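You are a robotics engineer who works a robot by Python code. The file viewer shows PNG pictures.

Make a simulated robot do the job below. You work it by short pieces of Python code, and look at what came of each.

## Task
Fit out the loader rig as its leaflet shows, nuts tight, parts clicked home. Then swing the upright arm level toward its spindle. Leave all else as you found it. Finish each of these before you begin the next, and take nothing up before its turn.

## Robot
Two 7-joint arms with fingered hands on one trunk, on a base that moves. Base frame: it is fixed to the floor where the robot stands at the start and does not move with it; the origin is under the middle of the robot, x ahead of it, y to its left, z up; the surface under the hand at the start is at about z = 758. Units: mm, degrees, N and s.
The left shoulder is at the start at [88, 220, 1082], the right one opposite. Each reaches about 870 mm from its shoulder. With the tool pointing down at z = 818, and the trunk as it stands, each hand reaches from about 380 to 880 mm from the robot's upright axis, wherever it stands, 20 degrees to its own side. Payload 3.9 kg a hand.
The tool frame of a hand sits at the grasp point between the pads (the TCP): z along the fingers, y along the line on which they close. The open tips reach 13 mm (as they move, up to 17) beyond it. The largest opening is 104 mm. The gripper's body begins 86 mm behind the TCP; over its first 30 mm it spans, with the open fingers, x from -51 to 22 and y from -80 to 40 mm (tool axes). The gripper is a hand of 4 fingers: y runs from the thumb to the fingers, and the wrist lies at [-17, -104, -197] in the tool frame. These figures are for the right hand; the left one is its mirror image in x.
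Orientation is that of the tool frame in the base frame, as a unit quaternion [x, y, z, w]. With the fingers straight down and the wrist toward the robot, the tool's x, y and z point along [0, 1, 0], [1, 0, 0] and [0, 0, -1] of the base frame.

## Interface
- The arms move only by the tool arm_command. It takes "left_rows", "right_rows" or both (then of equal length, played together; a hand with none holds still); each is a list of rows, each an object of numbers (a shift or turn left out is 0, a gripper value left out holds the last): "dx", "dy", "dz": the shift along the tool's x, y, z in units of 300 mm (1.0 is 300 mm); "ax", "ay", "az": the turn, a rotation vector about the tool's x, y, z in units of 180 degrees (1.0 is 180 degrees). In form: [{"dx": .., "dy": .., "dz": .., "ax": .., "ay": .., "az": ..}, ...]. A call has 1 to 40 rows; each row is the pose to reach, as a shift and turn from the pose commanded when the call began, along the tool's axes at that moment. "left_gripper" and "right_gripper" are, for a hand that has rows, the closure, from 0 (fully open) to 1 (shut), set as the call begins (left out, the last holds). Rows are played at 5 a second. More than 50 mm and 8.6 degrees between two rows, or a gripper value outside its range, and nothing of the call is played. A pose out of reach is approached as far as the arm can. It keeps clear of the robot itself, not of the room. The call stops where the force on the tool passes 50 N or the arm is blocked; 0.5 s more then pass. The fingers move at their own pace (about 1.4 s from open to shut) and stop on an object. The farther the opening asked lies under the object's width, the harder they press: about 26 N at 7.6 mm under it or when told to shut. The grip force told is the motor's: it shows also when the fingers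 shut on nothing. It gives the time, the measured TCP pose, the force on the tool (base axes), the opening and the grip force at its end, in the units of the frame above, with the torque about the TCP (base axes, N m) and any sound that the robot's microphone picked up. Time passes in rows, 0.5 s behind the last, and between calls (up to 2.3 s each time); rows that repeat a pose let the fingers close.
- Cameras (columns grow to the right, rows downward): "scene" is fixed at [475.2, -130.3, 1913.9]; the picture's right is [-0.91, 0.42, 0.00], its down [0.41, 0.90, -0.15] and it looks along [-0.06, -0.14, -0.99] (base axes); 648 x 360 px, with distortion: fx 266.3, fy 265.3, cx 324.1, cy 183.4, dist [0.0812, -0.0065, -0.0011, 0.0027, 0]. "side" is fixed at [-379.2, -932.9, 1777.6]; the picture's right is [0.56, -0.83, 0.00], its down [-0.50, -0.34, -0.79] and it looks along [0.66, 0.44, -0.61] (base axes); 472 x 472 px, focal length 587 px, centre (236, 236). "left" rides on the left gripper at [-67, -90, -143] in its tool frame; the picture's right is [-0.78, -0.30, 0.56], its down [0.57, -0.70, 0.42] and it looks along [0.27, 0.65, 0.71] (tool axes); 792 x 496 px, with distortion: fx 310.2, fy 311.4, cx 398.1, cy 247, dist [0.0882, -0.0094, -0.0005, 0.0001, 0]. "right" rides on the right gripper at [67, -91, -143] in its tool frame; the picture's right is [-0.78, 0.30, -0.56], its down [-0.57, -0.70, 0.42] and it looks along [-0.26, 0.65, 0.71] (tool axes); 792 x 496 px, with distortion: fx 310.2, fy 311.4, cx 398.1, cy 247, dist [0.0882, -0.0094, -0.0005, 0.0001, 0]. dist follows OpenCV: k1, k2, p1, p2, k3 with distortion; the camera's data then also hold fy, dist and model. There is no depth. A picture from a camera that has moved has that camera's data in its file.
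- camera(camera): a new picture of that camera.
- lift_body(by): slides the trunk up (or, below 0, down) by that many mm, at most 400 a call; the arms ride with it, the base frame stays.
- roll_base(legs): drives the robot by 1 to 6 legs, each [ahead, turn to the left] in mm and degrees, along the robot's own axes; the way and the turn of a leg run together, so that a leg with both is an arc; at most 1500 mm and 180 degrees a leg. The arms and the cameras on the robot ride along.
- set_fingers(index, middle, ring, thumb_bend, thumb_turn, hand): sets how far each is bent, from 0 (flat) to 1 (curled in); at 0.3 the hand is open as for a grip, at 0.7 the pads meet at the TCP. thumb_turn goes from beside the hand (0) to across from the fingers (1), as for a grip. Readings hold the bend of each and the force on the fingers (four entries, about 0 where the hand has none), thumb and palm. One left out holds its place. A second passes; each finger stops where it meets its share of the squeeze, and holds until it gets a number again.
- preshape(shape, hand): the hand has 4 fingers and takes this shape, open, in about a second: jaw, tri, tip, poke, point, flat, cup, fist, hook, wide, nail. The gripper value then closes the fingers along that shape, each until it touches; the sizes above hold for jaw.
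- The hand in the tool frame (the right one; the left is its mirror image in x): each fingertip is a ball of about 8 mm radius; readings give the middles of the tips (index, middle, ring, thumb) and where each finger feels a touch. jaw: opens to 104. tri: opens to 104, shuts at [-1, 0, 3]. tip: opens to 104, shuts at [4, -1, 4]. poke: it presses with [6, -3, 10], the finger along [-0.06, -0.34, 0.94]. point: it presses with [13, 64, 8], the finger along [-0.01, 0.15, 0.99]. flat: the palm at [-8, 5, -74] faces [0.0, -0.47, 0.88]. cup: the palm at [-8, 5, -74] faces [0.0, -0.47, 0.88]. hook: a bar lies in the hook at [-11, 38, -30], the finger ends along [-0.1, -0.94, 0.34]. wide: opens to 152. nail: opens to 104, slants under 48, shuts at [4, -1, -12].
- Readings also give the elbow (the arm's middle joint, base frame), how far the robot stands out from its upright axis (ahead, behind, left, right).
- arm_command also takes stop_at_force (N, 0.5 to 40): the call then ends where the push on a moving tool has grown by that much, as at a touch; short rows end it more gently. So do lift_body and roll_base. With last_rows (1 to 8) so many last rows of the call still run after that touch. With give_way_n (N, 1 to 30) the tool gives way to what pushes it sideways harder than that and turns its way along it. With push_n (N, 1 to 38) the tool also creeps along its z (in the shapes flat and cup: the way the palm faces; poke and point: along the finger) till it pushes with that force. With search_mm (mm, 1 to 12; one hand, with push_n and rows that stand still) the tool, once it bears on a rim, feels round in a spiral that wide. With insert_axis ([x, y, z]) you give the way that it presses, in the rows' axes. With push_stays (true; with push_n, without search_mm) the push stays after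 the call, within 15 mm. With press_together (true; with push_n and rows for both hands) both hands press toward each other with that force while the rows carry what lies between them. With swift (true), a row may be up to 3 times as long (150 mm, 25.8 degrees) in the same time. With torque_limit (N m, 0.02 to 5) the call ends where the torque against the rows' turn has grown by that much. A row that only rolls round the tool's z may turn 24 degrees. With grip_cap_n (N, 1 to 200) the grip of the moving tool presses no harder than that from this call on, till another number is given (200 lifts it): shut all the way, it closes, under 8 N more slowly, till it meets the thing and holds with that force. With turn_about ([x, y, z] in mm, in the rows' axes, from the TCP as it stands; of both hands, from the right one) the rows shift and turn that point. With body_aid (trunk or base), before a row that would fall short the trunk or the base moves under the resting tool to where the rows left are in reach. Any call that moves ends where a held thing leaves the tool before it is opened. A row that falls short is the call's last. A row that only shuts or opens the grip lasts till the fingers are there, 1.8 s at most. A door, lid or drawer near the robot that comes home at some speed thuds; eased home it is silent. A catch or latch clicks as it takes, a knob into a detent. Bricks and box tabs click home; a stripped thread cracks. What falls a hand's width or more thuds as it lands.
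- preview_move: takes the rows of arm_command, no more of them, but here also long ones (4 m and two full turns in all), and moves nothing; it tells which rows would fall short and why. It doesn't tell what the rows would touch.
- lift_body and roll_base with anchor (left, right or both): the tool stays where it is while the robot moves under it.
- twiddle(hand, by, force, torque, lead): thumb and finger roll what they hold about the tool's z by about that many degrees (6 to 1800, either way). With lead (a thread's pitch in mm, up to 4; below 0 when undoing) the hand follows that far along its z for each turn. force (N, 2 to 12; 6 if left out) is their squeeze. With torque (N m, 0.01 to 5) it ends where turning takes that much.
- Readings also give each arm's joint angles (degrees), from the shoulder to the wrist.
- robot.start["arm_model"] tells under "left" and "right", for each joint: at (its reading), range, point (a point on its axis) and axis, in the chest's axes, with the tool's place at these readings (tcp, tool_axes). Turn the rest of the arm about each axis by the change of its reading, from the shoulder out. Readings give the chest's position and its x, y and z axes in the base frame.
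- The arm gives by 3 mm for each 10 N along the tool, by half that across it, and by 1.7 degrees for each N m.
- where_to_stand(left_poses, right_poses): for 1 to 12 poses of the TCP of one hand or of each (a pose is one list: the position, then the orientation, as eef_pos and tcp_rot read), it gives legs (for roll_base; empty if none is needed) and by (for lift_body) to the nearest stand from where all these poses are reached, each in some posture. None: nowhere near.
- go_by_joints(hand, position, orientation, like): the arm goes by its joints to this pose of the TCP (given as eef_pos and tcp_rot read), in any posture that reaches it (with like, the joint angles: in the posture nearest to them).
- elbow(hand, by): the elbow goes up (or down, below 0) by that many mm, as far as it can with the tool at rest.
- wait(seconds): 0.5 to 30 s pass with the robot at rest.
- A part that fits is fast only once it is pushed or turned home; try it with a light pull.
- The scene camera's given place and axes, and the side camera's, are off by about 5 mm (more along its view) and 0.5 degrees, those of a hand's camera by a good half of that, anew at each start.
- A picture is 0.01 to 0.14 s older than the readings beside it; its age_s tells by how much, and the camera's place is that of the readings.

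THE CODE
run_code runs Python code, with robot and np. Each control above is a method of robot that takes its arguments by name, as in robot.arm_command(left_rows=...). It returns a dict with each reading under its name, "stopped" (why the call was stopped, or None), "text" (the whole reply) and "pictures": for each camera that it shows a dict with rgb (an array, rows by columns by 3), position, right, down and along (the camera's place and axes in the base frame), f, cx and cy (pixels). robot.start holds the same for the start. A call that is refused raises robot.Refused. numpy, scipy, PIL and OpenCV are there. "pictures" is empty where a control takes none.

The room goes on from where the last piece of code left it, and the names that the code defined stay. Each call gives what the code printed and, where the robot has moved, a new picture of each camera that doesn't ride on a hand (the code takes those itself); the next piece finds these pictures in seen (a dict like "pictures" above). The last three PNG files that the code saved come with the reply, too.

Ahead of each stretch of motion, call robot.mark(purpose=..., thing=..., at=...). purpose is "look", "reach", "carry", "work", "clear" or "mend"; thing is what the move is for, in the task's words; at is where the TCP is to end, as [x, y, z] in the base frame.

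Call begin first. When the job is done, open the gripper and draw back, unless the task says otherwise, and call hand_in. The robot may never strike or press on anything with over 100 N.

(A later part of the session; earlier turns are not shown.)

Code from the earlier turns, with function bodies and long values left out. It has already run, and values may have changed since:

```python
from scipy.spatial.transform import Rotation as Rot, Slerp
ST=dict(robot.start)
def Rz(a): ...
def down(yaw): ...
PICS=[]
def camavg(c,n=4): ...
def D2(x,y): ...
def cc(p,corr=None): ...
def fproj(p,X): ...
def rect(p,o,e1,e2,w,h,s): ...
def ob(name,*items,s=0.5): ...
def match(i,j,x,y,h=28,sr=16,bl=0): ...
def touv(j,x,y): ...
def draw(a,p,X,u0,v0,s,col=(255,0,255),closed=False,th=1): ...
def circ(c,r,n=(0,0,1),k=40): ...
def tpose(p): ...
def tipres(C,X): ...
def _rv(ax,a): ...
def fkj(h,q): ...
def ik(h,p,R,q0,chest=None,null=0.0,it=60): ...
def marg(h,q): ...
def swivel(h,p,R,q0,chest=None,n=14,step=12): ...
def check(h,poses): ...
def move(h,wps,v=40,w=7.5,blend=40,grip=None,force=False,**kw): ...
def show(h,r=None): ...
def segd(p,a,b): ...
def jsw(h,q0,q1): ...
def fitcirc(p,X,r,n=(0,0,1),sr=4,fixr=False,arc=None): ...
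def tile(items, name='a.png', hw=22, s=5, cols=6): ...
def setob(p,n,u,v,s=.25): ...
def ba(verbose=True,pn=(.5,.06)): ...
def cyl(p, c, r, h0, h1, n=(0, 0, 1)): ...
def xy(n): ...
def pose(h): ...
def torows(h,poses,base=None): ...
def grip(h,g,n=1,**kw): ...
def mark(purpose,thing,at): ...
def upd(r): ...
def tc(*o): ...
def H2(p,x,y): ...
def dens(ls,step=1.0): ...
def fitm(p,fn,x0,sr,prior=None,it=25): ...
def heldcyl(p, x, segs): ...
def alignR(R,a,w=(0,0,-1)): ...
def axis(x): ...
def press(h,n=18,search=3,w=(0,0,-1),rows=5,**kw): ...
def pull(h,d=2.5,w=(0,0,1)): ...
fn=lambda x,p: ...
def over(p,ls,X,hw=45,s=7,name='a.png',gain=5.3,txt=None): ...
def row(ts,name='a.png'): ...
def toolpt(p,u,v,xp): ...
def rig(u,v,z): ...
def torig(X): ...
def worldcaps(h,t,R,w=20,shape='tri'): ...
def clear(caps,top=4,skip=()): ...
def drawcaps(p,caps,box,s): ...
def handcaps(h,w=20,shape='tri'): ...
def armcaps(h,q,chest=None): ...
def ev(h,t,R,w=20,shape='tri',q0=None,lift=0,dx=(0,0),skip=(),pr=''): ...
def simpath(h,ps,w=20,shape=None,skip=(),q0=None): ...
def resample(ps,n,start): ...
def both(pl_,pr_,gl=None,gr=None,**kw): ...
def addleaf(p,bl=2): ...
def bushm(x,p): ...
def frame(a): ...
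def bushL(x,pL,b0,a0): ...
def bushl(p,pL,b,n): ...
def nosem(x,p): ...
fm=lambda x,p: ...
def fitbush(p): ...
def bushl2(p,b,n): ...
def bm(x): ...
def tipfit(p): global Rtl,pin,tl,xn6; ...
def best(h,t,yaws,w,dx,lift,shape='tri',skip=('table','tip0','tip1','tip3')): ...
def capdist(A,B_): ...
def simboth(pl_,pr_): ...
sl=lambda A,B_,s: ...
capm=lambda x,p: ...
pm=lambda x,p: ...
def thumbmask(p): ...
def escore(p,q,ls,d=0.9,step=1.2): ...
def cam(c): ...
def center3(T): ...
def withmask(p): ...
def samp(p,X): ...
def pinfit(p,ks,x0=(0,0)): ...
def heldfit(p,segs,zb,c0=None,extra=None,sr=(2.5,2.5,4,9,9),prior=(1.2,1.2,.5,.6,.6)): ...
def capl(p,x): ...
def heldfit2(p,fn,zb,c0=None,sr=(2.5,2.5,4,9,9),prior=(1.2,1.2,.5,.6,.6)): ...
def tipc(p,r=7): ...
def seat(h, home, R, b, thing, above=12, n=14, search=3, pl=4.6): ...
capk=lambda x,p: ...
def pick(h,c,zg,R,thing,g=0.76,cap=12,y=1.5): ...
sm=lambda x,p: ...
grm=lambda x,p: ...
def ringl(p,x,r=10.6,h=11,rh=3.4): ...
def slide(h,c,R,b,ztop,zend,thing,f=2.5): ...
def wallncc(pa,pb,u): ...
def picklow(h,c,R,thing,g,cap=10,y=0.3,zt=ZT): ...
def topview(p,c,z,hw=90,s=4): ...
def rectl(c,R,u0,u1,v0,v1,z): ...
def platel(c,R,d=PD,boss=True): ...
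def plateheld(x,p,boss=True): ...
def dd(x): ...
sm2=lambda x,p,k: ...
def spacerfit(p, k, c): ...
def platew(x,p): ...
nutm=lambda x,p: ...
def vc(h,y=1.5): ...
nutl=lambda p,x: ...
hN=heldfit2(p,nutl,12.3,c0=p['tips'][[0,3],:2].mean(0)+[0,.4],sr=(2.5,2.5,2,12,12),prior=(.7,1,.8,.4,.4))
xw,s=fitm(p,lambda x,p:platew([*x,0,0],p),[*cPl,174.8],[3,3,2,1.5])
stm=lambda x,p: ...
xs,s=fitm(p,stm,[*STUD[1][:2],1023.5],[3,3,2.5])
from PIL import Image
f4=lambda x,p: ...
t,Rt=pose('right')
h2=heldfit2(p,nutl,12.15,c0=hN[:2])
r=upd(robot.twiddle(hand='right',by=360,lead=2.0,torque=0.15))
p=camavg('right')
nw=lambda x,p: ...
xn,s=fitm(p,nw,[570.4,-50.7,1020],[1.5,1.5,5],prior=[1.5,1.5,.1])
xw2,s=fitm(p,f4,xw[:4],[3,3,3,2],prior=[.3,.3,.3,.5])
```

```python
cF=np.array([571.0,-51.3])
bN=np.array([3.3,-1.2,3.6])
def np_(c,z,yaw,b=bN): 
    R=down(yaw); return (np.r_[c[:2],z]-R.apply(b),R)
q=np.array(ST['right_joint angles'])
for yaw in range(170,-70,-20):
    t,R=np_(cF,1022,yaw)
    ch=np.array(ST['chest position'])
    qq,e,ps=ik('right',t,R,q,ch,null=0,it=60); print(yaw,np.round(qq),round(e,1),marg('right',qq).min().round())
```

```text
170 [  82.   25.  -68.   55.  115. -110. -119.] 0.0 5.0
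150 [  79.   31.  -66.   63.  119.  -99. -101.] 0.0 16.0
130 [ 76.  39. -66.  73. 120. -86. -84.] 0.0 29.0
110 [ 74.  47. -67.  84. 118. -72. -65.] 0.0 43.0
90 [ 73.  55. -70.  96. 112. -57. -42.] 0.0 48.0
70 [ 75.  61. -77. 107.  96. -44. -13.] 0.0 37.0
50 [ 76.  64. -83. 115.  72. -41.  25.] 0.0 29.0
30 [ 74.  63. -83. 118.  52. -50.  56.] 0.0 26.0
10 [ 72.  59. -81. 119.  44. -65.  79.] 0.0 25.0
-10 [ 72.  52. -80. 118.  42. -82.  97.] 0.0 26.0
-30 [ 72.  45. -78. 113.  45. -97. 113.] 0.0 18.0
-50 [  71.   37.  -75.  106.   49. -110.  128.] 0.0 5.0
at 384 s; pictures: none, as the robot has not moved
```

```python
bN=np.array([3.0,-1.0,3.6])
def yawof(h):
    t,R=pose(h); return np.degrees(np.arctan2(*R.apply([0,1,0])[1::-1]))
def steps(ang,w):
    n=int(np.ceil(abs(ang)/w+1.0)); wt=np.ones(n)
    if n>=3: wt[0]=.55; wt[-1]=.45
    return np.cumsum(wt)/wt.sum()
def back(c,z,yaw,g=0.68,w=20,h='right',wait=True):
    # open, then wind back about the stud's axis
    t,R=pose(h); y0=yawof(h); ang=y0-yaw
    d=R.inv().apply(np.r_[c[:2],z]-(t+R.apply(bN)))/300
    rows=([dict(dx=0.0)] if wait else [])+[dict(dx=float(d[0]*min(1,2*s)),dy=float(d[1]*min(1,2*s)),dz=float(d[2]*s),az=float(ang*s/180)) for s in steps(ang,w)]
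    r=upd(robot.arm_command(**{h+'_rows':rows,h+'_gripper':g},turn_about=bN.tolist())); t,R=pose(h)
    print('back: yaw %.0f'%yawof(h),'centre',t+R.apply(bN),'tilt',R.apply([0,0,1])[:2].round(3),'F',ST[h+'_force'],'w',ST[h+'_gripper_width'],'t',ST['clock'],r['stopped']); return r
def stroke(ang,dz,tl=0.12,cap=10,w=13,h='right'):
    rows=[dict(dx=0.0)]+[dict(dz=float(dz*s/300),az=float(ang*s/180)) for s in steps(ang,w)]
    y0=yawof(h)
    r=upd(robot.arm_command(**{h+'_rows':rows,h+'_gripper':1.0},grip_cap_n=cap,turn_about=bN.tolist(),torque_limit=tl)); t,R=pose(h)
    print('turn: %.0f deg'%(y0-yawof(h)),'centre',t+R.apply(bN),'F',ST[h+'_force'],'M',ST[h+'_moment'],'w',ST[h+'_gripper_width'],'tips',ST[h+'_fingertips'][0],ST[h+'_fingertips'][3],'t',ST['clock'],r['stopped'])
    for l in r['text'].split('\n'):
        if 'heard' in l or 'short' in l: print('  >',l)
    return r
mark('work','first knurled nut',np_(cF,1021,-5)[0])
r=back(cF,1022.5,125,wait=False)
p=camavg('right'); xn,s=fitm(p,nw,[*cF,1017.7],[2,2,4],prior=[.8,.8,.3]); print(xn,s)
over(p,nw(xn,p),np.r_[cF,1022],hw=60,s=6)
```

```text
back: yaw 125 centre [ 569.05  -50.68 1021.65] tilt [-0.01  0.01] F [-0.1, 0.3, 0.6] w 33.5 t 385.4 None
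[ 570.19  -50.04 1016.24] 10.577238000433486
at 385 s; pictures: scene, side, a.png
```

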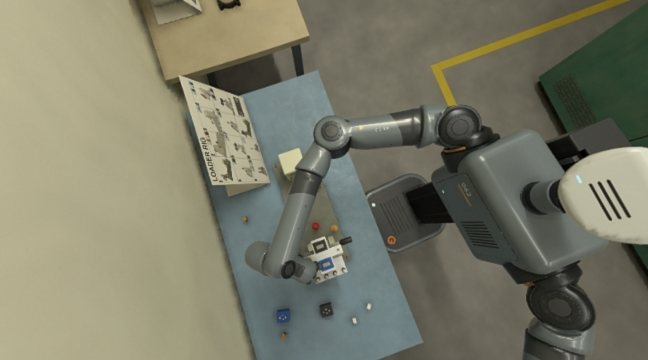

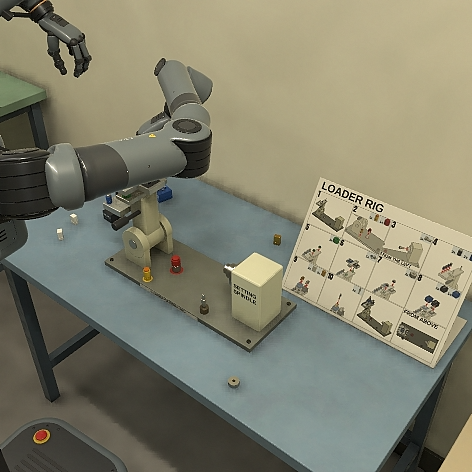

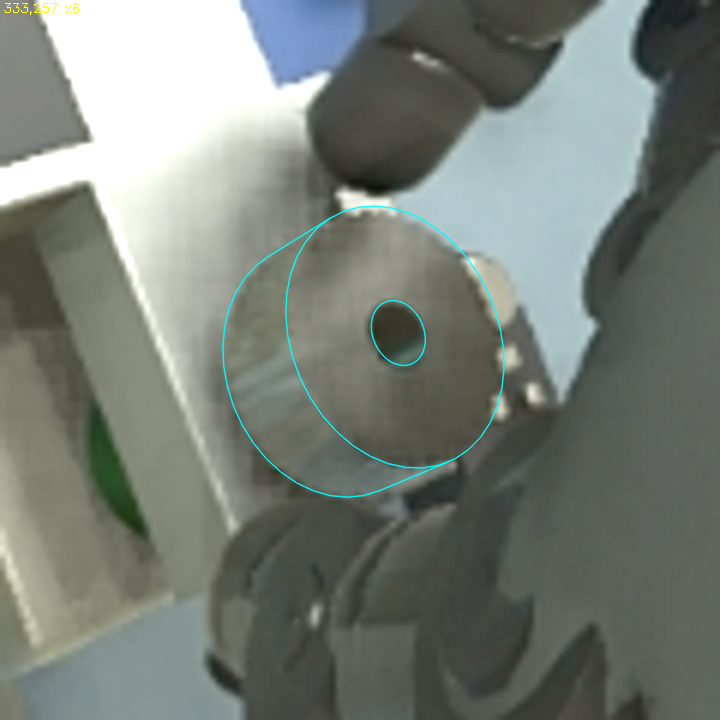

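```python
def stroke(ang,dz,tl=0.12,cap=10,w=13,h='right',c=None):
    t,R=pose(h); d=np.zeros(3)
    if c is not None: d=R.inv().apply(np.r_[c[:2]-(t+R.apply(bN))[:2],0])/300
    rows=[dict(dx=0.0)]+[dict(dx=float(d[0]*min(1,3*s)),dy=float(d[1]*min(1,3*s)),dz=float(dz*s/300),az=float(ang*s/180)) for s in steps(ang,w)]
    y0=yawof(h)
    r=upd(robot.arm_command(**{h+'_rows':rows,h+'_gripper':1.0},grip_cap_n=cap,turn_about=bN.tolist(),torque_limit=tl)); t,R=pose(h)
    print('turn: %.0f deg'%(y0-yawof(h)),'centre',t+R.apply(bN),'F',ST[h+'_force'],'M',ST[h+'_moment'],'w',ST[h+'_gripper_width'],'tips',ST[h+'_fingertips'][0],ST[h+'_fingertips'][3],'t',ST['clock'],r['stopped'])
    for l in r['text'].split('\n'):
        if 'heard' in l or 'short' in l: print('  >',l)
    return r
cF=np.array([570.6,-50.8])
r=stroke(130,1.0,c=cF)
p=camavg('right'); xn,s=fitm(p,nw,[*cF,1016],[2,2,4],prior=[.8,.8,.3]); print(xn,s, ST['right_joint angles'])
over(p,nw(xn,p),np.r_[cF,1022],hw=60,s=6)
```

```text
turn: 130 deg centre [ 571.55  -49.11 1023.09] F [-2.0, 4.0, 0.1] M [0.01, 0.01, 0.01] w 21.0 tips [8.3, 14.1, 4.1] [-0.7, -18.4, 2.3] t 388.6 None
[ 570.62  -51.16 1017.18] 9.951332560365314 [72.6, 54.0, -80.9, 118.2, 42.7, -77.1, 93.2]
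at 389 s; pictures: scene, side, a.png
```

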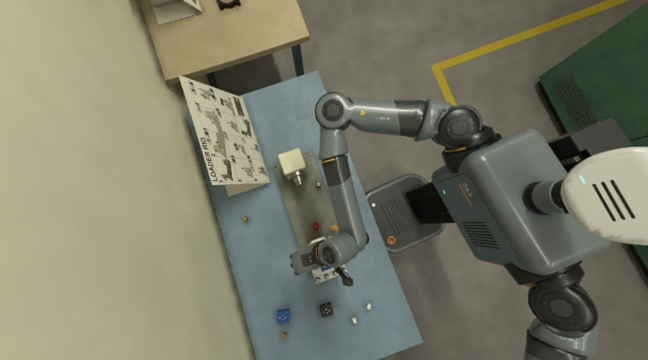

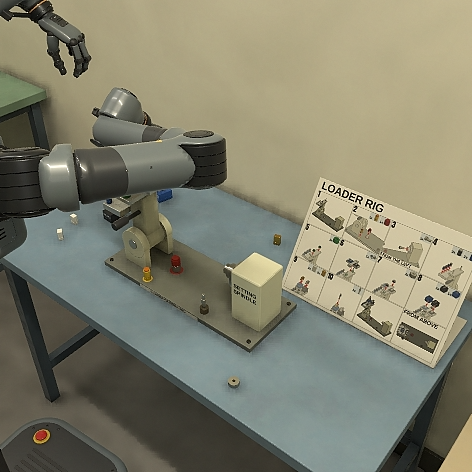

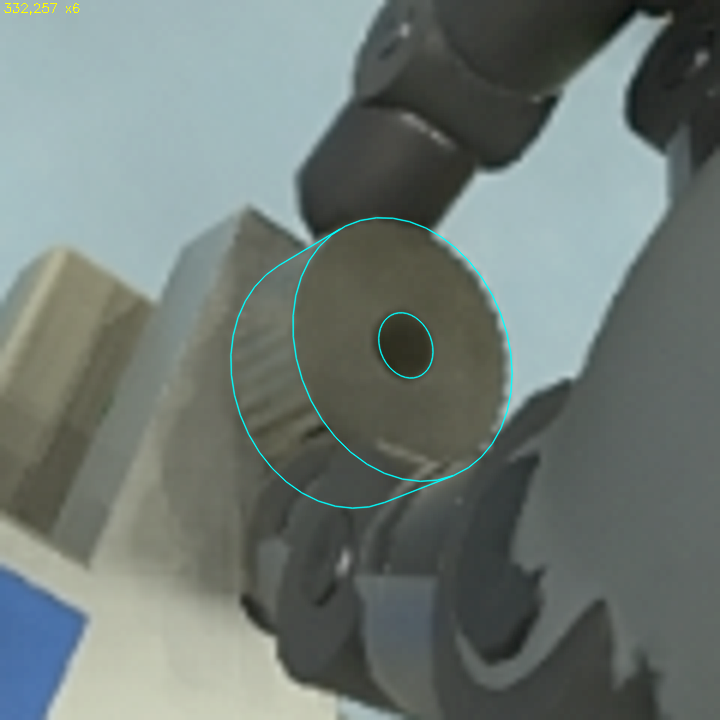

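```python
def gap(k=-1,z0=1016,name='a.png',h='right'):
    p=camavg(h)
    xw2,s=fitm(p,f4,[519,-46.5,1012,175],[3,3,3.5,1.5],prior=[.3,.3,.3,.8]); c=xw2[:3]+Rz(xw2[3]).apply([52*k,0,0])
    xn,s2=fitm(p,nw,[c[0],c[1],z0],[1,1,4],prior=[1.5,1.5,.1]); print('plate',xw2,round(s,1),'nut',xn,round(s2,1),'gap %.1f'%(xn[2]-xw2[2]),'rel',xn[:2]-c[:2])
    over(p,f4(xw2,p)+nw(xn,p),np.r_[c[:2],1018],hw=(90,70),s=5,name=name); return xn[2]-xw2[2]
g=gap(name='b.png')
for i in range(2):
    back(cF,1020.8,125); r=stroke(130,0.3,c=cF)
    if r['stopped']: break
g=gap(z0=1014)
```

```text
plate [ 518.49  -45.75 1012.93  175.09] 7.2 nut [ 570.13  -50.5  1018.13] 9.5 gap 5.2 rel [-0.17 -0.29]
back: yaw 125 centre [ 572.04  -49.7  1019.55] tilt [-0.01  0.01] F [0.7, 2.9, -0.9] w 34.6 t 392.6 None
turn: 130 deg centre [ 570.05  -55.51 1019.36] F [-1.6, -1.2, 2.9] M [0.01, 0.02, -0.01] w 24.4 tips [7.8, 19.9, 3.9] [-1.0, -17.4, 2.2] t 400.2 None
Traceback (most recent call last):
  File "code136", line 8, in <module>
    back(cF,1020.8,125); r=stroke(130,0.3,c=cF)
    ~~~~^^^^^^^^^^^^^^^
  File "code134", line 13, in back
    r=upd(robot.arm_command(**{h+'_rows':rows,h+'_gripper':g},turn_about=bN.tolist())); t,R=pose(h)
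          ~~~~~~~~~~~~~~~~~^^^^^^^^^^^^^^^^^^^^^^^^^^^^^^^^^^^^^^^^^^^^^^^^^^^^^^^^^^
Refused: row 3 steps farther than a row can; nothing moved
at 400 s; pictures: scene, side, b.png
```

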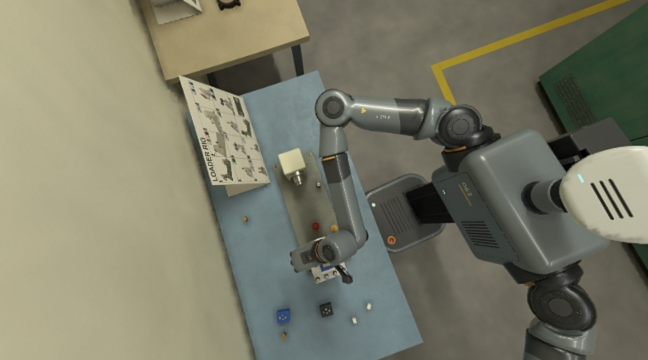

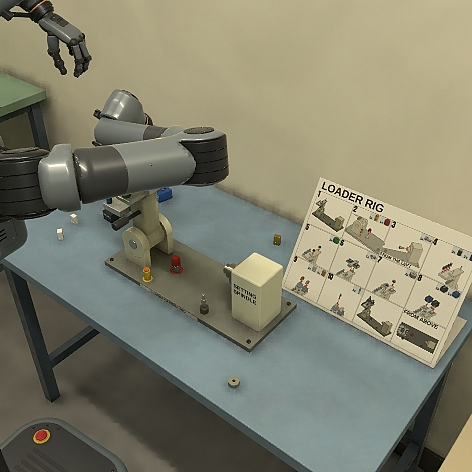

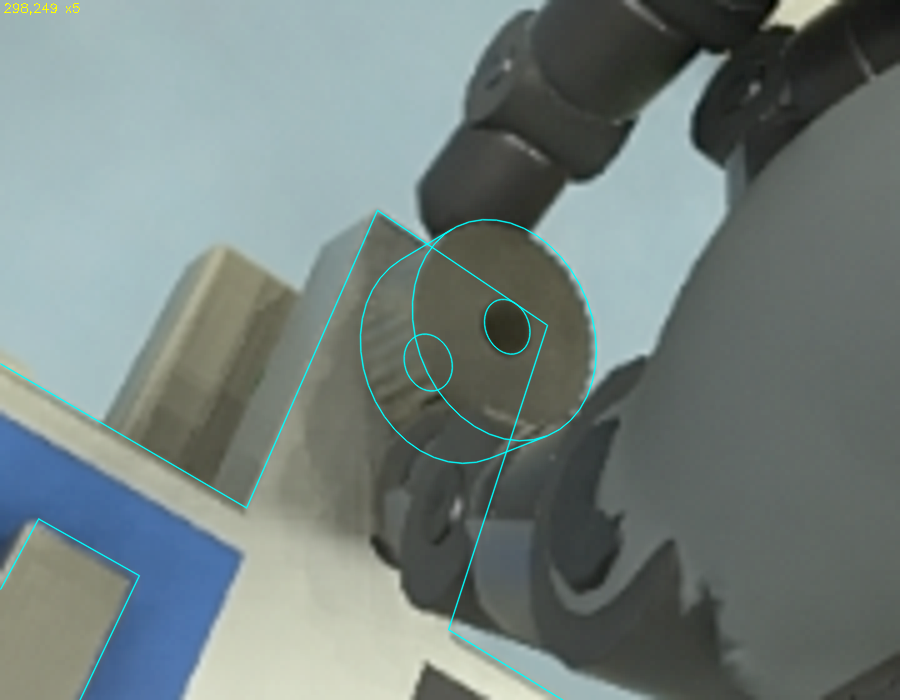

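```python
print(r['text'])
g=gap(z0=1015)
print(pose('right'))
```

```text
clock: 400.2
left_eef_pos: [590.7, 228.4, 1201.8]
left_tcp_rot: [0.985, 0.173, -0.002, 0.0]
left_force: [0.6, -0.3, 0.2]
left_moment: [0.0, -0.03, 0.0]
left_gripper_width: 20.9
left_grip_force: 0.2
left_shape: tri
left_bend: [0.61, 0.61, 0.95, 0.62, 1.0]
left_finger forces: [0.1, 0.0, 0.1, 0.0, 0.1, 0.0]
left_fingertips: [[-7.8, 18.9, 3.6], [11.4, 19.5, 3.4], [30.0, -6.7, -54.0], [-0.6, -19.3, 2.7]]
left_joint angles: [56.6, 65.0, -24.5, 95.2, 104.0, -87.8, -29.1]
left_elbow: [269.5, 443.7, 1252.6]
right_eef_pos: [570.4, -57.8, 1023.9]
right_tcp_rot: [0.739, 0.674, 0.0, -0.005]
right_force: [-1.6, -1.2, 2.9]
right_moment: [0.01, 0.02, -0.01]
right_gripper_width: 24.4
right_grip_force: 8.5
right_shape: tip
right_bend: [0.62, 1.0, 1.0, 0.62, 1.0]
right_finger forces: [2.7, 0.0, 0.0, 0.1, 7.1, 0.0]
right_fingertips: [[7.8, 19.9, 3.9], [-10.8, -2.4, -55.8], [-30.1, -5.3, -63.4], [-1.0, -17.4, 2.2]]
right_touch: [[8.9, 13.2, 3.3], -, -, [1.8, -13.6, 7.5]]
right_joint angles: [74.7, 55.4, -83.5, 119.0, 43.4, -75.7, 94.5]
right_elbow: [326.1, -385.0, 1268.7]
right joints allow a turn about the tool's z of: [100.0, -240.0]
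trunk travel left (down, up): [-722.0, 218.0]
robot x, y, heading: [2.7, 0.8, 0.0]
stands out: [648.0, 235.0, 521.0, 455.0]
chest position: [-0.3, 0.2, 1267.9]
chest axes: [[1.0, 0.0022, 0.0004], [-0.0022, 1.0, 0.0002], [-0.0004, -0.0002, 1.0]]
stops so far: 1
plate [ 518.7   -45.63 1011.42  174.9 ] 7.4 nut [ 570.34  -50.54 1016.38] 10.1 gap 5.0 rel [-0.16 -0.28]
(array([ 570.79,  -58.61, 1022.94]), Rotation.from_matrix(array([[ 0.09,  1.  , -0.01],
                            [ 1.  , -0.09,  0.  ],
                            [ 0.  , -0.01, -1.  ]])))
at 400 s; pictures: a.png
```

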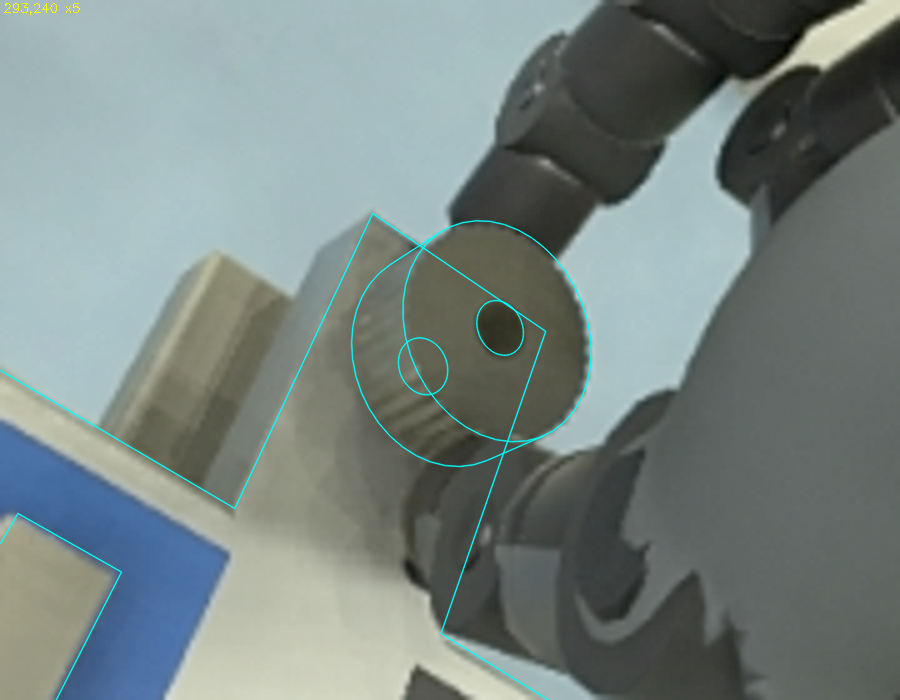

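```python
def cen(h='right'):
    t,R=pose(h); return t+R.apply(bN)
def back(c,z,yaw,g=0.68,w=20,h='right',fix=True):
    t,R=pose(h); y0=yawof(h); ang=y0-yaw
    d=R.inv().apply(np.r_[c[:2],z]-(t+R.apply(bN)))/300 if fix else np.zeros(3)
    D=dict(dx=float(d[0]),dy=float(d[1]),dz=float(d[2]))
    rows=[dict(dx=0.0)]+([dict(D,az=float(np.sign(ang)*4/180))] if fix else [])+[dict(D,az=float(ang*s/180)) for s in steps(ang,w)]
    r=upd(robot.arm_command(**{h+'_rows':rows,h+'_gripper':g},turn_about=bN.tolist())); e=np.array(ST[h+'_eef_pos'])+Rot.from_quat(ST[h+'_tcp_rot']).apply(bN); t0=ST['clock']
    print('back: yaw %.0f'%yawof(h),'read',e,'centre',cen(h),'F',ST[h+'_force'],'w',ST[h+'_gripper_width'],'t',t0,ST['clock'],r['stopped']); return r
mark('work','first knurled nut',np_(cF,1022,-5)[0])
r=back(cF,1022.3,125)
g=gap(z0=1016); print(cen(), ST['right_force'], ST['right_finger forces'],ST['clock'])
```

```text
back: yaw 125 read [ 570.02  -49.22 1022.69] centre [ 568.24  -48.03 1023.25] F [-0.3, 0.4, -0.7] w 33.2 t 403.6 403.6 None
plate [ 517.88  -45.11 1013.06  174.77] 12.1 nut [ 569.85  -49.77 1018.1 ] 10.6 gap 5.0 rel [0.18 0.08]
[ 568.24  -48.03 1023.25] [-0.3, 0.4, -0.7] [0.0, 0.0, 0.1, 0.1, 0.0, 0.0] 403.6
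at 404 s; pictures: scene, side, a.png
```

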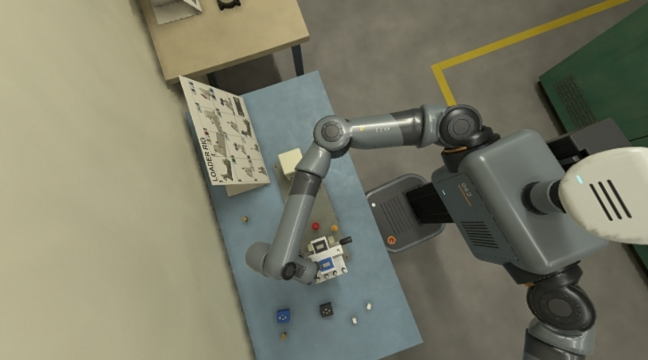

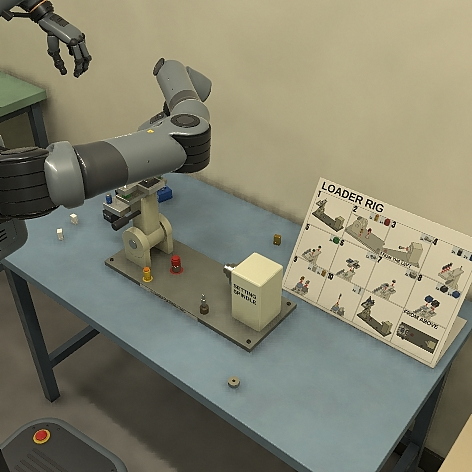

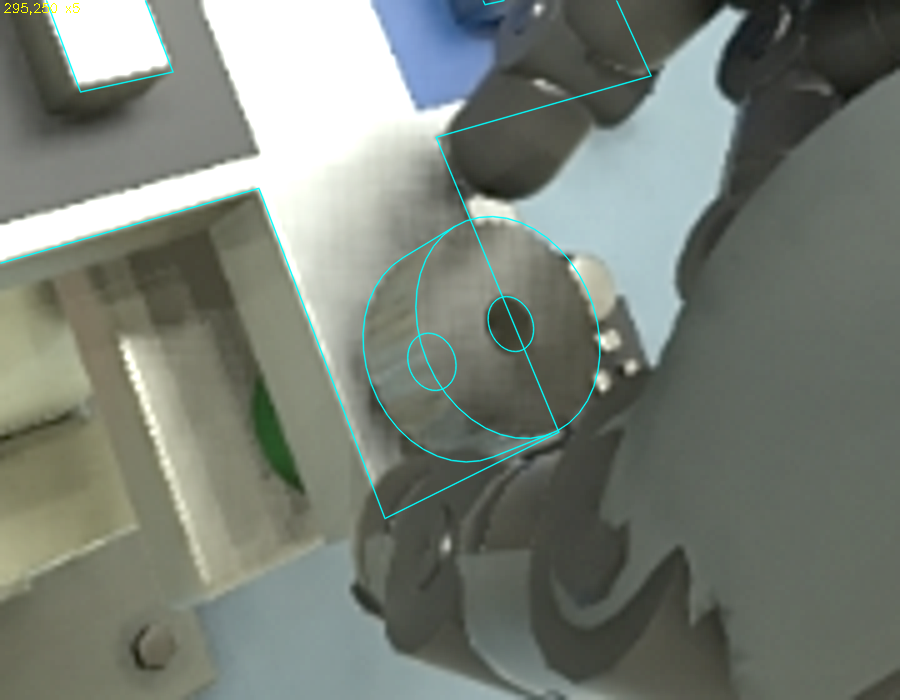

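```python
def gap(k=-1,z0=1016,name='a.png',h='right'):
    global REL
    p=camavg(h)
    xw2,s=fitm(p,f4,[519,-46.5,1012,175],[3,3,3.5,1.5],prior=[.3,.3,.3,.8]); c=xw2[:3]+Rz(xw2[3]).apply([52*k,0,0])
    xn,s2=fitm(p,nw,[c[0],c[1],z0],[1,1,4],prior=[1.5,1.5,.1]); t,R=p['tcp']; g=t+R.apply(bN)
    REL=np.r_[xn[:2]-g[:2],xw2[2]+10.0-g[2]]
    print('plate',xw2,round(s,1),'nut',xn,round(s2,1),'gap %.2f'%(xn[2]-xw2[2]),'hand needs',REL)
    over(p,f4(xw2,p)+nw(xn,p),np.r_[c[:2],1018],hw=(90,70),s=5,name=name); return xn[2]-xw2[2]
def rollcall(ang,g,d=None,w=13,h='right',**kw):
    t,R=pose(h); y0=yawof(h); t0=ST['clock']
    D={} if d is None else dict(zip(('dx','dy','dz'),map(float,R.inv().apply(d)/300)))
    rows=[dict(dx=0.0)] if (d is None or g<1) else []
    if d is not None: rows+=[dict(D)]
    rows+=[dict(D,az=float(ang*s/180)) for s in steps(ang,w)]
    r=upd(robot.arm_command(**{h+'_rows':rows,h+'_gripper':float(g)},turn_about=bN.tolist(),**kw))
    print('roll %.0f -> yaw %.0f'%(y0-yawof(h),yawof(h)),'centre',cen(h),'F',ST[h+'_force'],'M',ST[h+'_moment'],'w',ST[h+'_gripper_width'],'ff',ST[h+'_finger forces'],'dt %.1f'%(ST['clock']-t0),r['stopped'])
    for l in r['text'].split('\n'):
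        if 'heard' in l or 'short' in l: print('  >',l)
    return r
r=rollcall(130,1.0,np.array([1.3,-1.4,0]),grip_cap_n=10,torque_limit=.12); print(ST['right_touch'],ST['right_fingertips'])
g=gap()
```

```text
roll 130 -> yaw -5 centre [ 571.12  -50.2  1022.22] F [-2.8, 0.5, 0.0] M [-0.01, 0.03, 0.03] w 17.9 ff [7.8, 0.0, 0.0, 0.0, 10.7, 0.0] dt 2.9 None
[[6.8, 10.0, 3.9], None, None, [-0.9, -12.8, 3.3]] [[8.2, 15.1, 4.1], [-10.6, -2.0, -56.5], [-29.7, -5.2, -63.9], [-2.1, -18.2, 2.4]]
plate [ 518.05  -44.44 1012.14  174.99] 7.1 nut [ 569.59  -49.3  1017.27] 9.7 gap 5.13 hand needs [-1.53  0.9  -0.08]
at 406 s; pictures: scene, side, a.png
```

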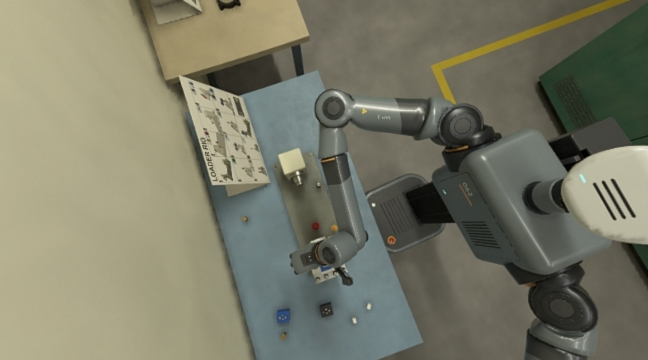

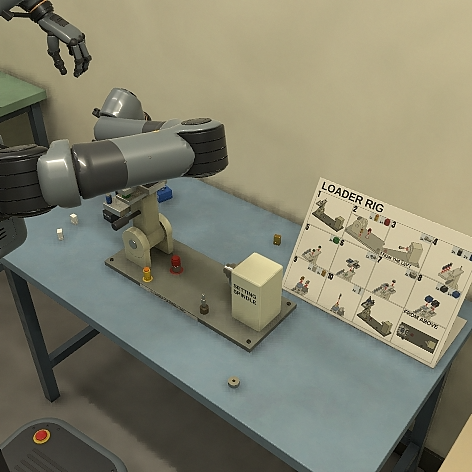

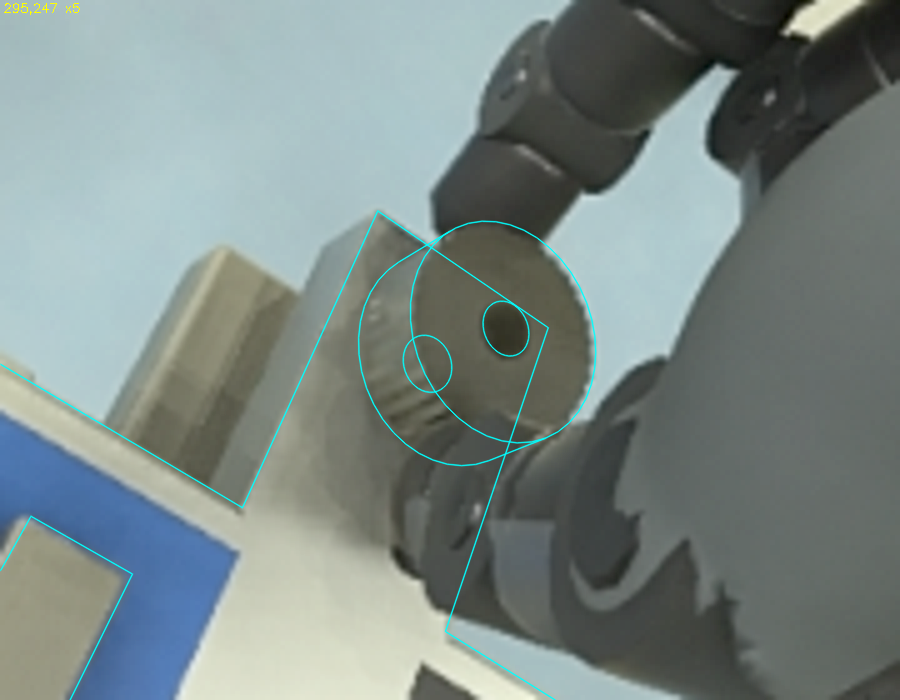

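```python
r=rollcall(-130,0.68,np.array([-0.8,0.4,2.5]),w=20)
r=rollcall(130,1.0,None,grip_cap_n=12,push_n=4,torque_limit=.15); print(ST['right_touch'],ST['right_fingertips'])
g=gap(z0=1015.5)
```

```text
roll -130 -> yaw 125 centre [ 570.85  -49.36 1024.57] F [-0.3, -0.1, 0.1] M [-0.02, 0.0, 0.0] w 33.0 ff [0.0, 0.0, 0.0, 0.0, 0.1, 0.0] dt 3.6 None
roll 130 -> yaw -5 centre [ 570.08  -50.11 1022.19] F [-1.2, -0.7, 3.6] M [0.03, -0.01, 0.05] w 21.1 ff [10.3, 0.1, 0.0, 0.2, 11.5, 0.0] dt 4.0 None
[[7.2, 11.2, 4.0], None, None, [-0.5, -12.2, 2.2]] [[7.7, 16.5, 4.3], [-10.7, -1.4, -57.0], [-30.5, -4.2, -64.9], [-1.7, -17.8, 2.0]]
plate [ 517.37  -44.74 1013.17  174.73] 7.2 nut [ 568.94  -49.83 1017.36] 10.0 gap 4.19 hand needs [-1.14  0.28  0.98]
at 414 s; pictures: scene, side, a.png
```

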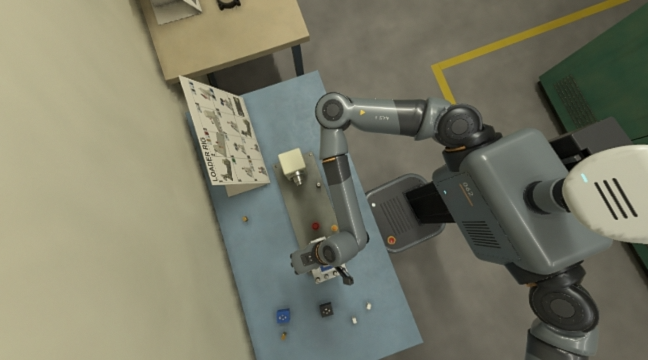

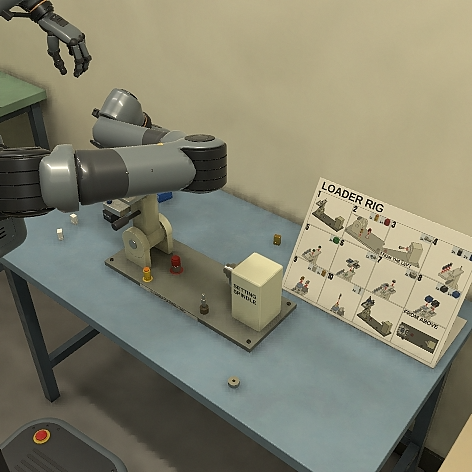

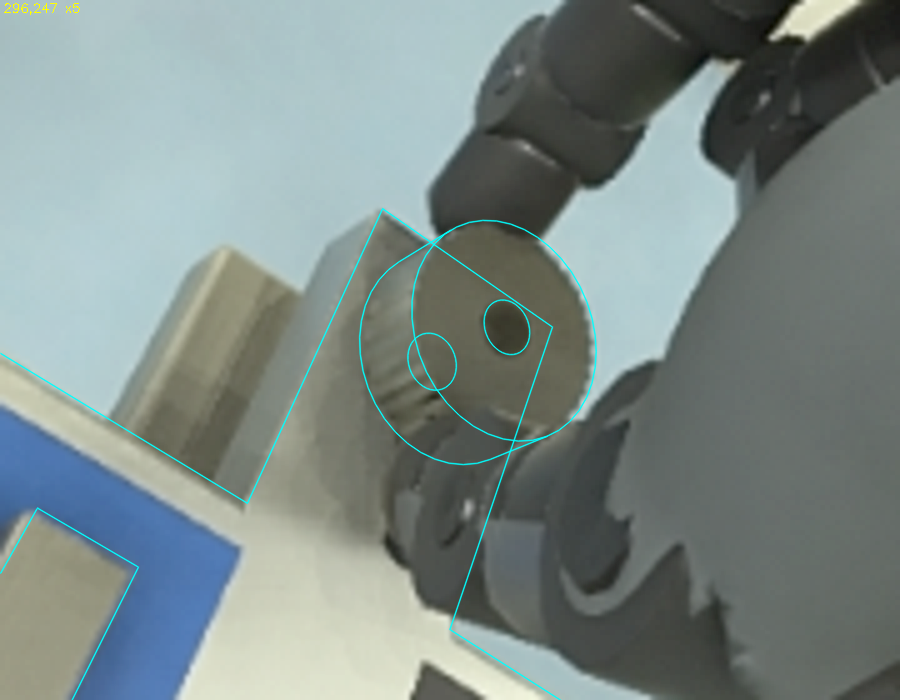

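```python
r=rollcall(-130,0.68,np.array([-0.6,0.2,3.0]),w=20)
r=rollcall(130,1.0,None,grip_cap_n=12,push_n=2.5,torque_limit=.15); print(ST['right_touch'],ST['right_fingertips'])
g=gap(z0=1015.5)
```

```text
roll -130 -> yaw 125 centre [ 569.88  -49.71 1022.94] F [0.3, 0.5, -0.2] M [0.01, 0.03, 0.01] w 34.1 ff [0.0, 0.1, 0.1, 0.0, 0.0, 0.0] dt 3.8 None
roll 129 -> yaw -4 centre [ 570.04  -47.31 1021.52] F [0.1, 0.8, 2.4] M [0.04, 0.01, 0.02] w 20.6 ff [11.3, 0.0, 0.1, 0.0, 10.6, 0.0] dt 3.9 None
[[5.9, 11.0, 4.3], None, None, [-0.1, -12.8, 3.1]] [[7.8, 15.0, 4.4], [-11.4, -2.6, -56.6], [-30.4, -3.8, -64.5], [-0.8, -17.9, 3.2]]
plate [ 517.45  -43.61 1012.61  174.94] 7.1 nut [ 569.1   -48.48 1016.56] 9.1 gap 3.95 hand needs [-0.95 -1.17  1.09]
at 422 s; pictures: scene, side, a.png
```

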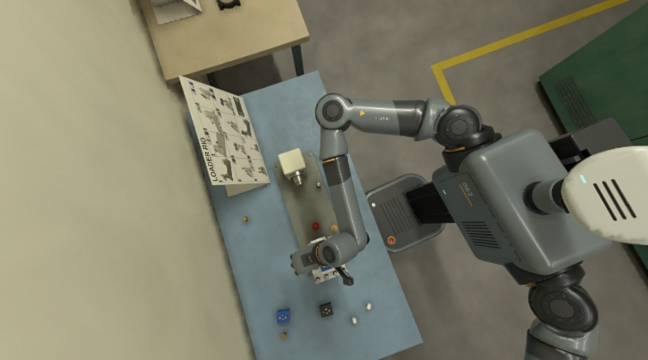

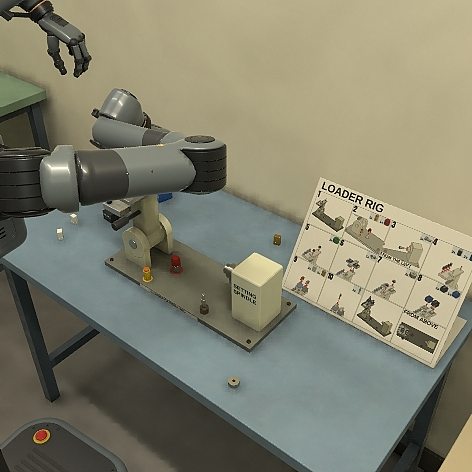

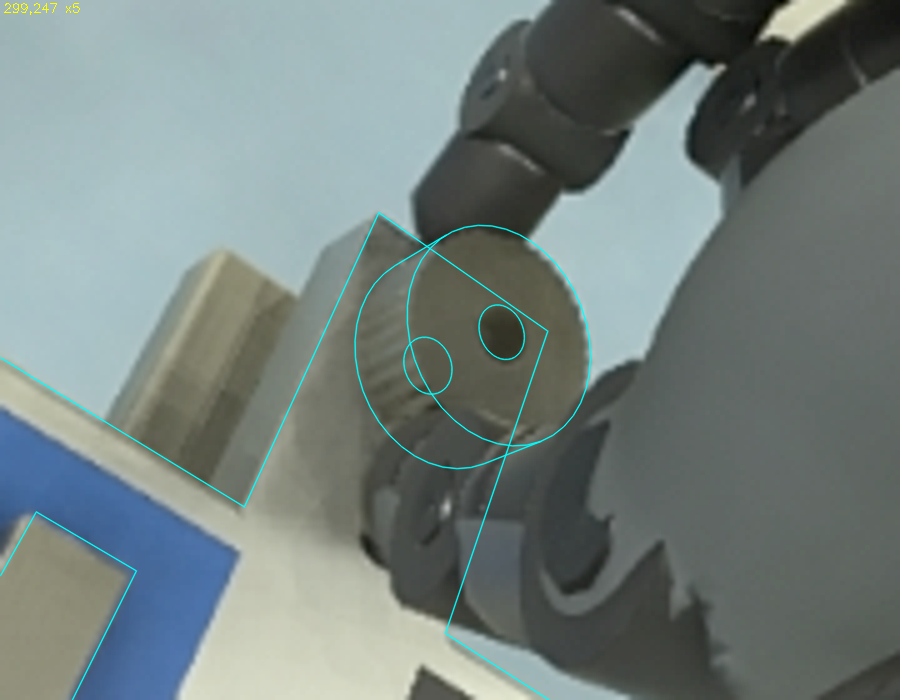

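```python
def gapfit(p,k=-1,g0=4.5,off=(0,0)):
    def fn(x,p):
        c=np.r_[x[:2],x[2]]; R=Rz(x[3]); hc=c+R.apply([52*k+off[0],off[1],0])
        return platel(c,R)[:1]+platel(c,R)[3:]+nw([hc[0],hc[1],x[2]+x[4]],p)
    xw2,s=fitm(p,lambda x,p: (lambda l:l[:1]+l[3:])(f4(x,p)),[518.5,-45.5,1012,175],[3,3,3.5,1.5],prior=[.3,.3,.3,.8])
    c=xw2[:3]+Rz(xw2[3]).apply([52*k+off[0],off[1],0])
    gs=np.arange(-1.5,11,.05); q=cc(p); sc=[escore(p,q,nw([c[0],c[1],c[2]+g],p),0.8) for g in gs]
    return xw2,gs[np.argmax(sc)],max(sc)
for pp in PICS[-12:]:
    if pp['name']!='right': continue
    t,R=pp['tcp']; 
    x,g,s=gapfit(pp); print(pp['i'],'yaw %.0f'%np.degrees(np.arctan2(*R.apply([0,1,0])[1::-1])),t,x,'gap %.2f'%g,round(s,1))
```

```text
99 yaw 80 [ 574.18  -51.17 1060.54] [ 519.38  -46.93 1013.27  175.13] gap -1.40 4.7
100 yaw 80 [ 573.14  -51.08 1035.61] [ 518.69  -46.13 1012.32  175.17] gap 10.65 11.1
101 yaw 80 [ 572.78  -50.84 1034.34] [ 518.44  -46.01 1011.49  175.16] gap 10.70 11.6
102 yaw 81 [ 570.46  -49.58 1025.75] [ 519.16  -47.   1011.37  175.17] gap 6.60 11.6
103 yaw 125 [ 570.97  -48.17 1025.25] [ 518.64  -46.39 1011.52  174.96] gap 5.75 10.4
104 yaw -5 [ 572.31  -52.2  1026.66] [ 518.49  -45.84 1012.87  175.17] gap 5.00 9.0
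105 yaw -5 [ 572.31  -52.2  1026.66] [ 518.46  -45.76 1012.98  175.16] gap 5.05 8.9
106 yaw -5 [ 570.79  -58.61 1022.94] [ 518.69  -45.54 1011.59  174.8 ] gap 4.65 9.7
107 yaw 125 [ 570.11  -45.5  1026.86] [ 517.87  -45.17 1013.19  174.79] gap 4.95 10.4
108 yaw -5 [ 571.89  -53.28 1025.81] [ 517.95  -44.34 1012.69  174.89] gap 4.60 9.2
109 yaw -5 [ 570.83  -53.18 1025.79] [ 517.44  -44.77 1012.9   174.82] gap 4.25 8.9
110 yaw -4 [ 570.83  -50.39 1025.11] [ 517.46  -43.68 1012.56  174.98] gap 4.00 8.5
at 422 s; pictures: none, as the robot has not moved
```

```python
def look(k=-1,zt=9.6,h='right',name=None):
    p=camavg(h,3); x,g,s=gapfit(p,k); c=x[:3]+Rz(x[3]).apply([52*k,0,0]); t,R=p['tcp']; gc=t+R.apply(bN)
    rel=np.r_[c[:2]-gc[:2],c[2]+zt-gc[2]]; print('   gap %.2f'%g,'(%.1f)'%s,'plate',x,'needs',rel)
    if name: over(p,f4(x,p)+nw([c[0],c[1],c[2]+g],p),np.r_[c[:2],1018],hw=(90,70),s=5,name=name)
    return g,rel
def run(n,k=-1,y1=135,y0=-25,zt=9.6,cap=12,tl=.13,bias=(0.7,-0.5,0)):
    for i in range(n):
        g,rel=look(k,zt); d=rel+np.array(bias)
        d=None if (np.hypot(*d[:2])<1.3 and abs(d[2])<0.8) else d
        r=rollcall(yawof('right')-y1,0.68,d,w=21)
        if r['stopped']: return r
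        r=rollcall(y1-y0,1.0,None,w=15,grip_cap_n=cap,torque_limit=tl)
        if r['stopped']: return r
    return r
mark('work','first knurled nut',np_(cF,1021.5,-25)[0])
r=run(3); look(name='a.png'); print(ST['right_joint angles'])
```

```text
gap 4.00 (8.4) plate [ 517.4   -43.53 1012.72  174.93] needs [-0.85 -0.81  0.8 ]
roll -139 -> yaw 135 centre [ 568.96  -51.12 1020.29] F [-0.7, -1.0, -0.1] M [-0.03, -0.02, 0.05] w 32.9 ff [0.0, 0.1, 0.1, 0.0, 0.0, 0.1] dt 3.4 None
roll 160 -> yaw -26 centre [ 570.07  -49.13 1019.41] F [1.8, 4.7, -0.8] M [0.0, -0.04, 0.03] w 18.3 ff [11.1, 0.1, 0.0, 0.0, 11.8, 0.0] dt 3.9 None
   gap 3.30 (10.2) plate [ 517.39  -45.06 1010.7   175.17] needs [-0.86 -0.31  0.89]
roll -161 -> yaw 135 centre [ 568.51  -51.34 1022.51] F [0.4, 0.4, 0.3] M [0.0, 0.0, 0.0] w 32.1 ff [0.0, 0.0, 0.0, 0.1, 0.0, 0.1] dt 4.4 None
roll 160 -> yaw -24 centre [ 570.82  -48.26 1020.46] F [0.8, 6.4, -0.2] M [0.02, -0.01, 0.03] w 18.9 ff [12.2, 0.0, 0.0, 0.0, 12.0, 0.0] dt 3.9 None
   gap 3.10 (9.8) plate [ 517.48  -46.1  1010.73  175.04] needs [-1.54 -2.34 -0.13]
roll -160 -> yaw 135 centre [ 569.25  -54.4  1020.75] F [-0.4, -0.3, 0.1] M [-0.01, -0.01, -0.02] w 33.3 ff [0.1, 0.0, 0.0, 0.1, 0.0, 0.1] dt 4.0 None
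roll 160 -> yaw -25 centre [ 571.12  -47.05 1021.95] F [4.5, 11.9, -0.3] M [0.05, 0.0, 0.08] w 15.0 ff [14.4, 0.0, 0.0, 0.0, 12.6, 0.1] dt 4.0 None
   gap 2.25 (9.6) plate [ 518.13  -45.71 1012.12  175.1 ] needs [-1.18 -3.11 -0.23]
[77.7, 48.8, -84.4, 115.5, 47.4, -89.0, 112.7]
at 445 s; pictures: scene, side, a.png
```

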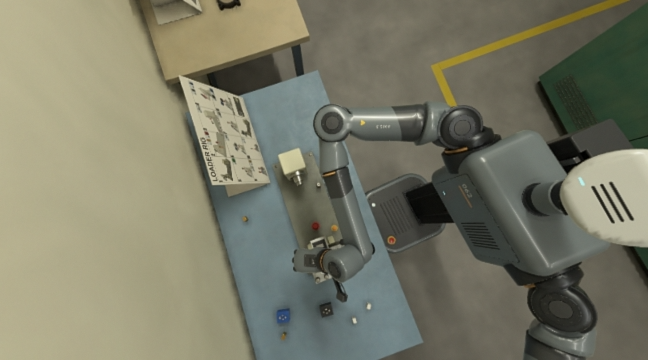

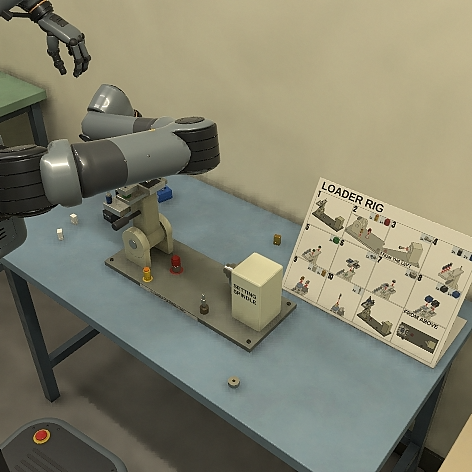

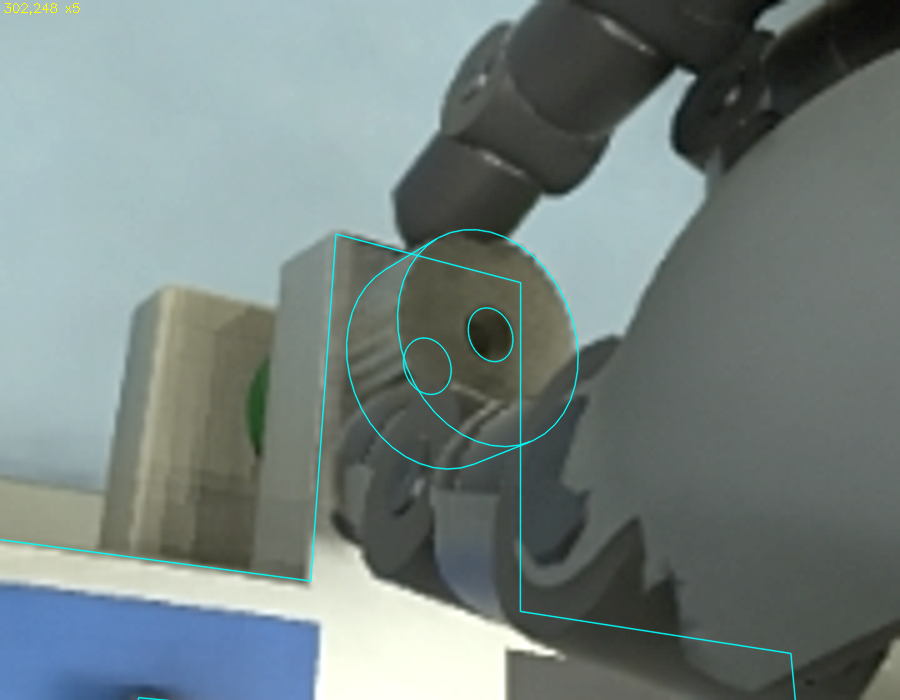

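```python
def run(n,k=-1,y1=132,y0=-18,zt=9.6,cap=11,tl=.13,first=None):
    for i in range(n):
        r=rollcall(yawof('right')-y1,0.68,first if i==0 else None,w=21)
        if r['stopped']: return r
        g,rel=look(k,zt); d=None if (np.hypot(*rel[:2])<0.9 and abs(rel[2])<0.8) else rel
        r=rollcall(y1-y0,1.0,d,w=13,grip_cap_n=cap,torque_limit=tl)
        if r['stopped']: return r
        look(k,zt)
    return r
r=run(1,first=np.array([0,-0.5,0.5])); 
```

```text
roll -156 -> yaw 131 centre [ 568.44  -55.5  1021.85] F [0.9, 0.3, 0.0] M [0.04, 0.02, 0.03] w 33.5 ff [0.0, 0.0, 0.1, 0.0, 0.1, 0.0] dt 4.9 None
   gap 3.90 (11.0) plate [ 518.96  -48.74 1011.65  174.67] needs [ 2.3   1.92 -0.6 ]
roll 150 -> yaw -18 centre [ 571.18  -51.96 1018.93] F [-0.3, 2.3, -0.9] M [0.01, -0.04, 0.06] w 18.7 ff [9.9, 0.0, 0.1, 0.0, 10.4, 0.0] dt 3.3 None
   gap 1.85 (9.7) plate [ 517.7   -45.42 1010.79  175.08] needs [-1.66  2.09  1.46]
at 454 s; pictures: scene, side
```

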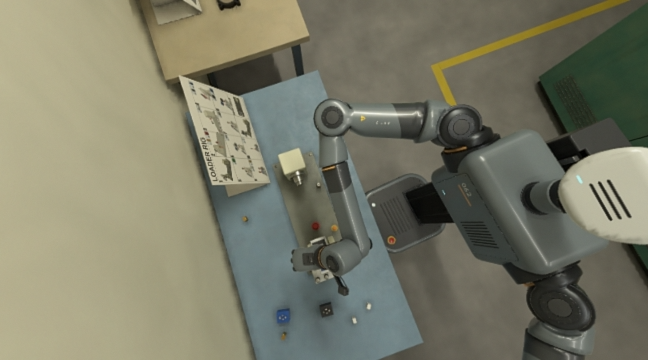

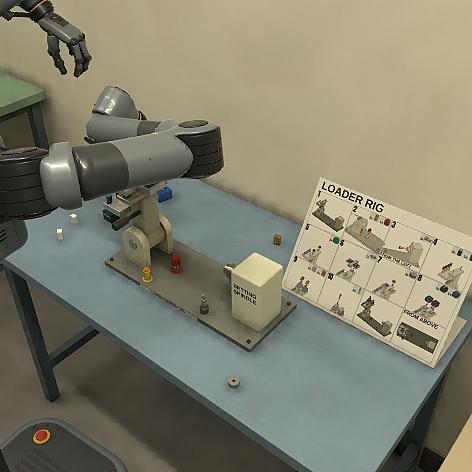

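```python
ims=[]
for pp in PICS[-2:]:
    x,g,s=gapfit(pp); c=x[:3]+Rz(x[3]).apply([-52,0,0]); print(pp['i'],pp.get('age_s'),x,g)
    ims.append(over(pp,f4(x,pp)+nw([c[0],c[1],c[2]+g],pp),np.r_[c[:2],1018]+[-20,0,0],hw=(130,110),s=3,name=None))
Image.fromarray(np.hstack(ims)).save('a.png')
```

```text
115 0.04 [ 518.96  -48.74 1011.65  174.67] 3.900000000000005
116 0.04 [ 517.7   -45.42 1010.79  175.08] 1.8500000000000032
at 454 s; pictures: a.png
```

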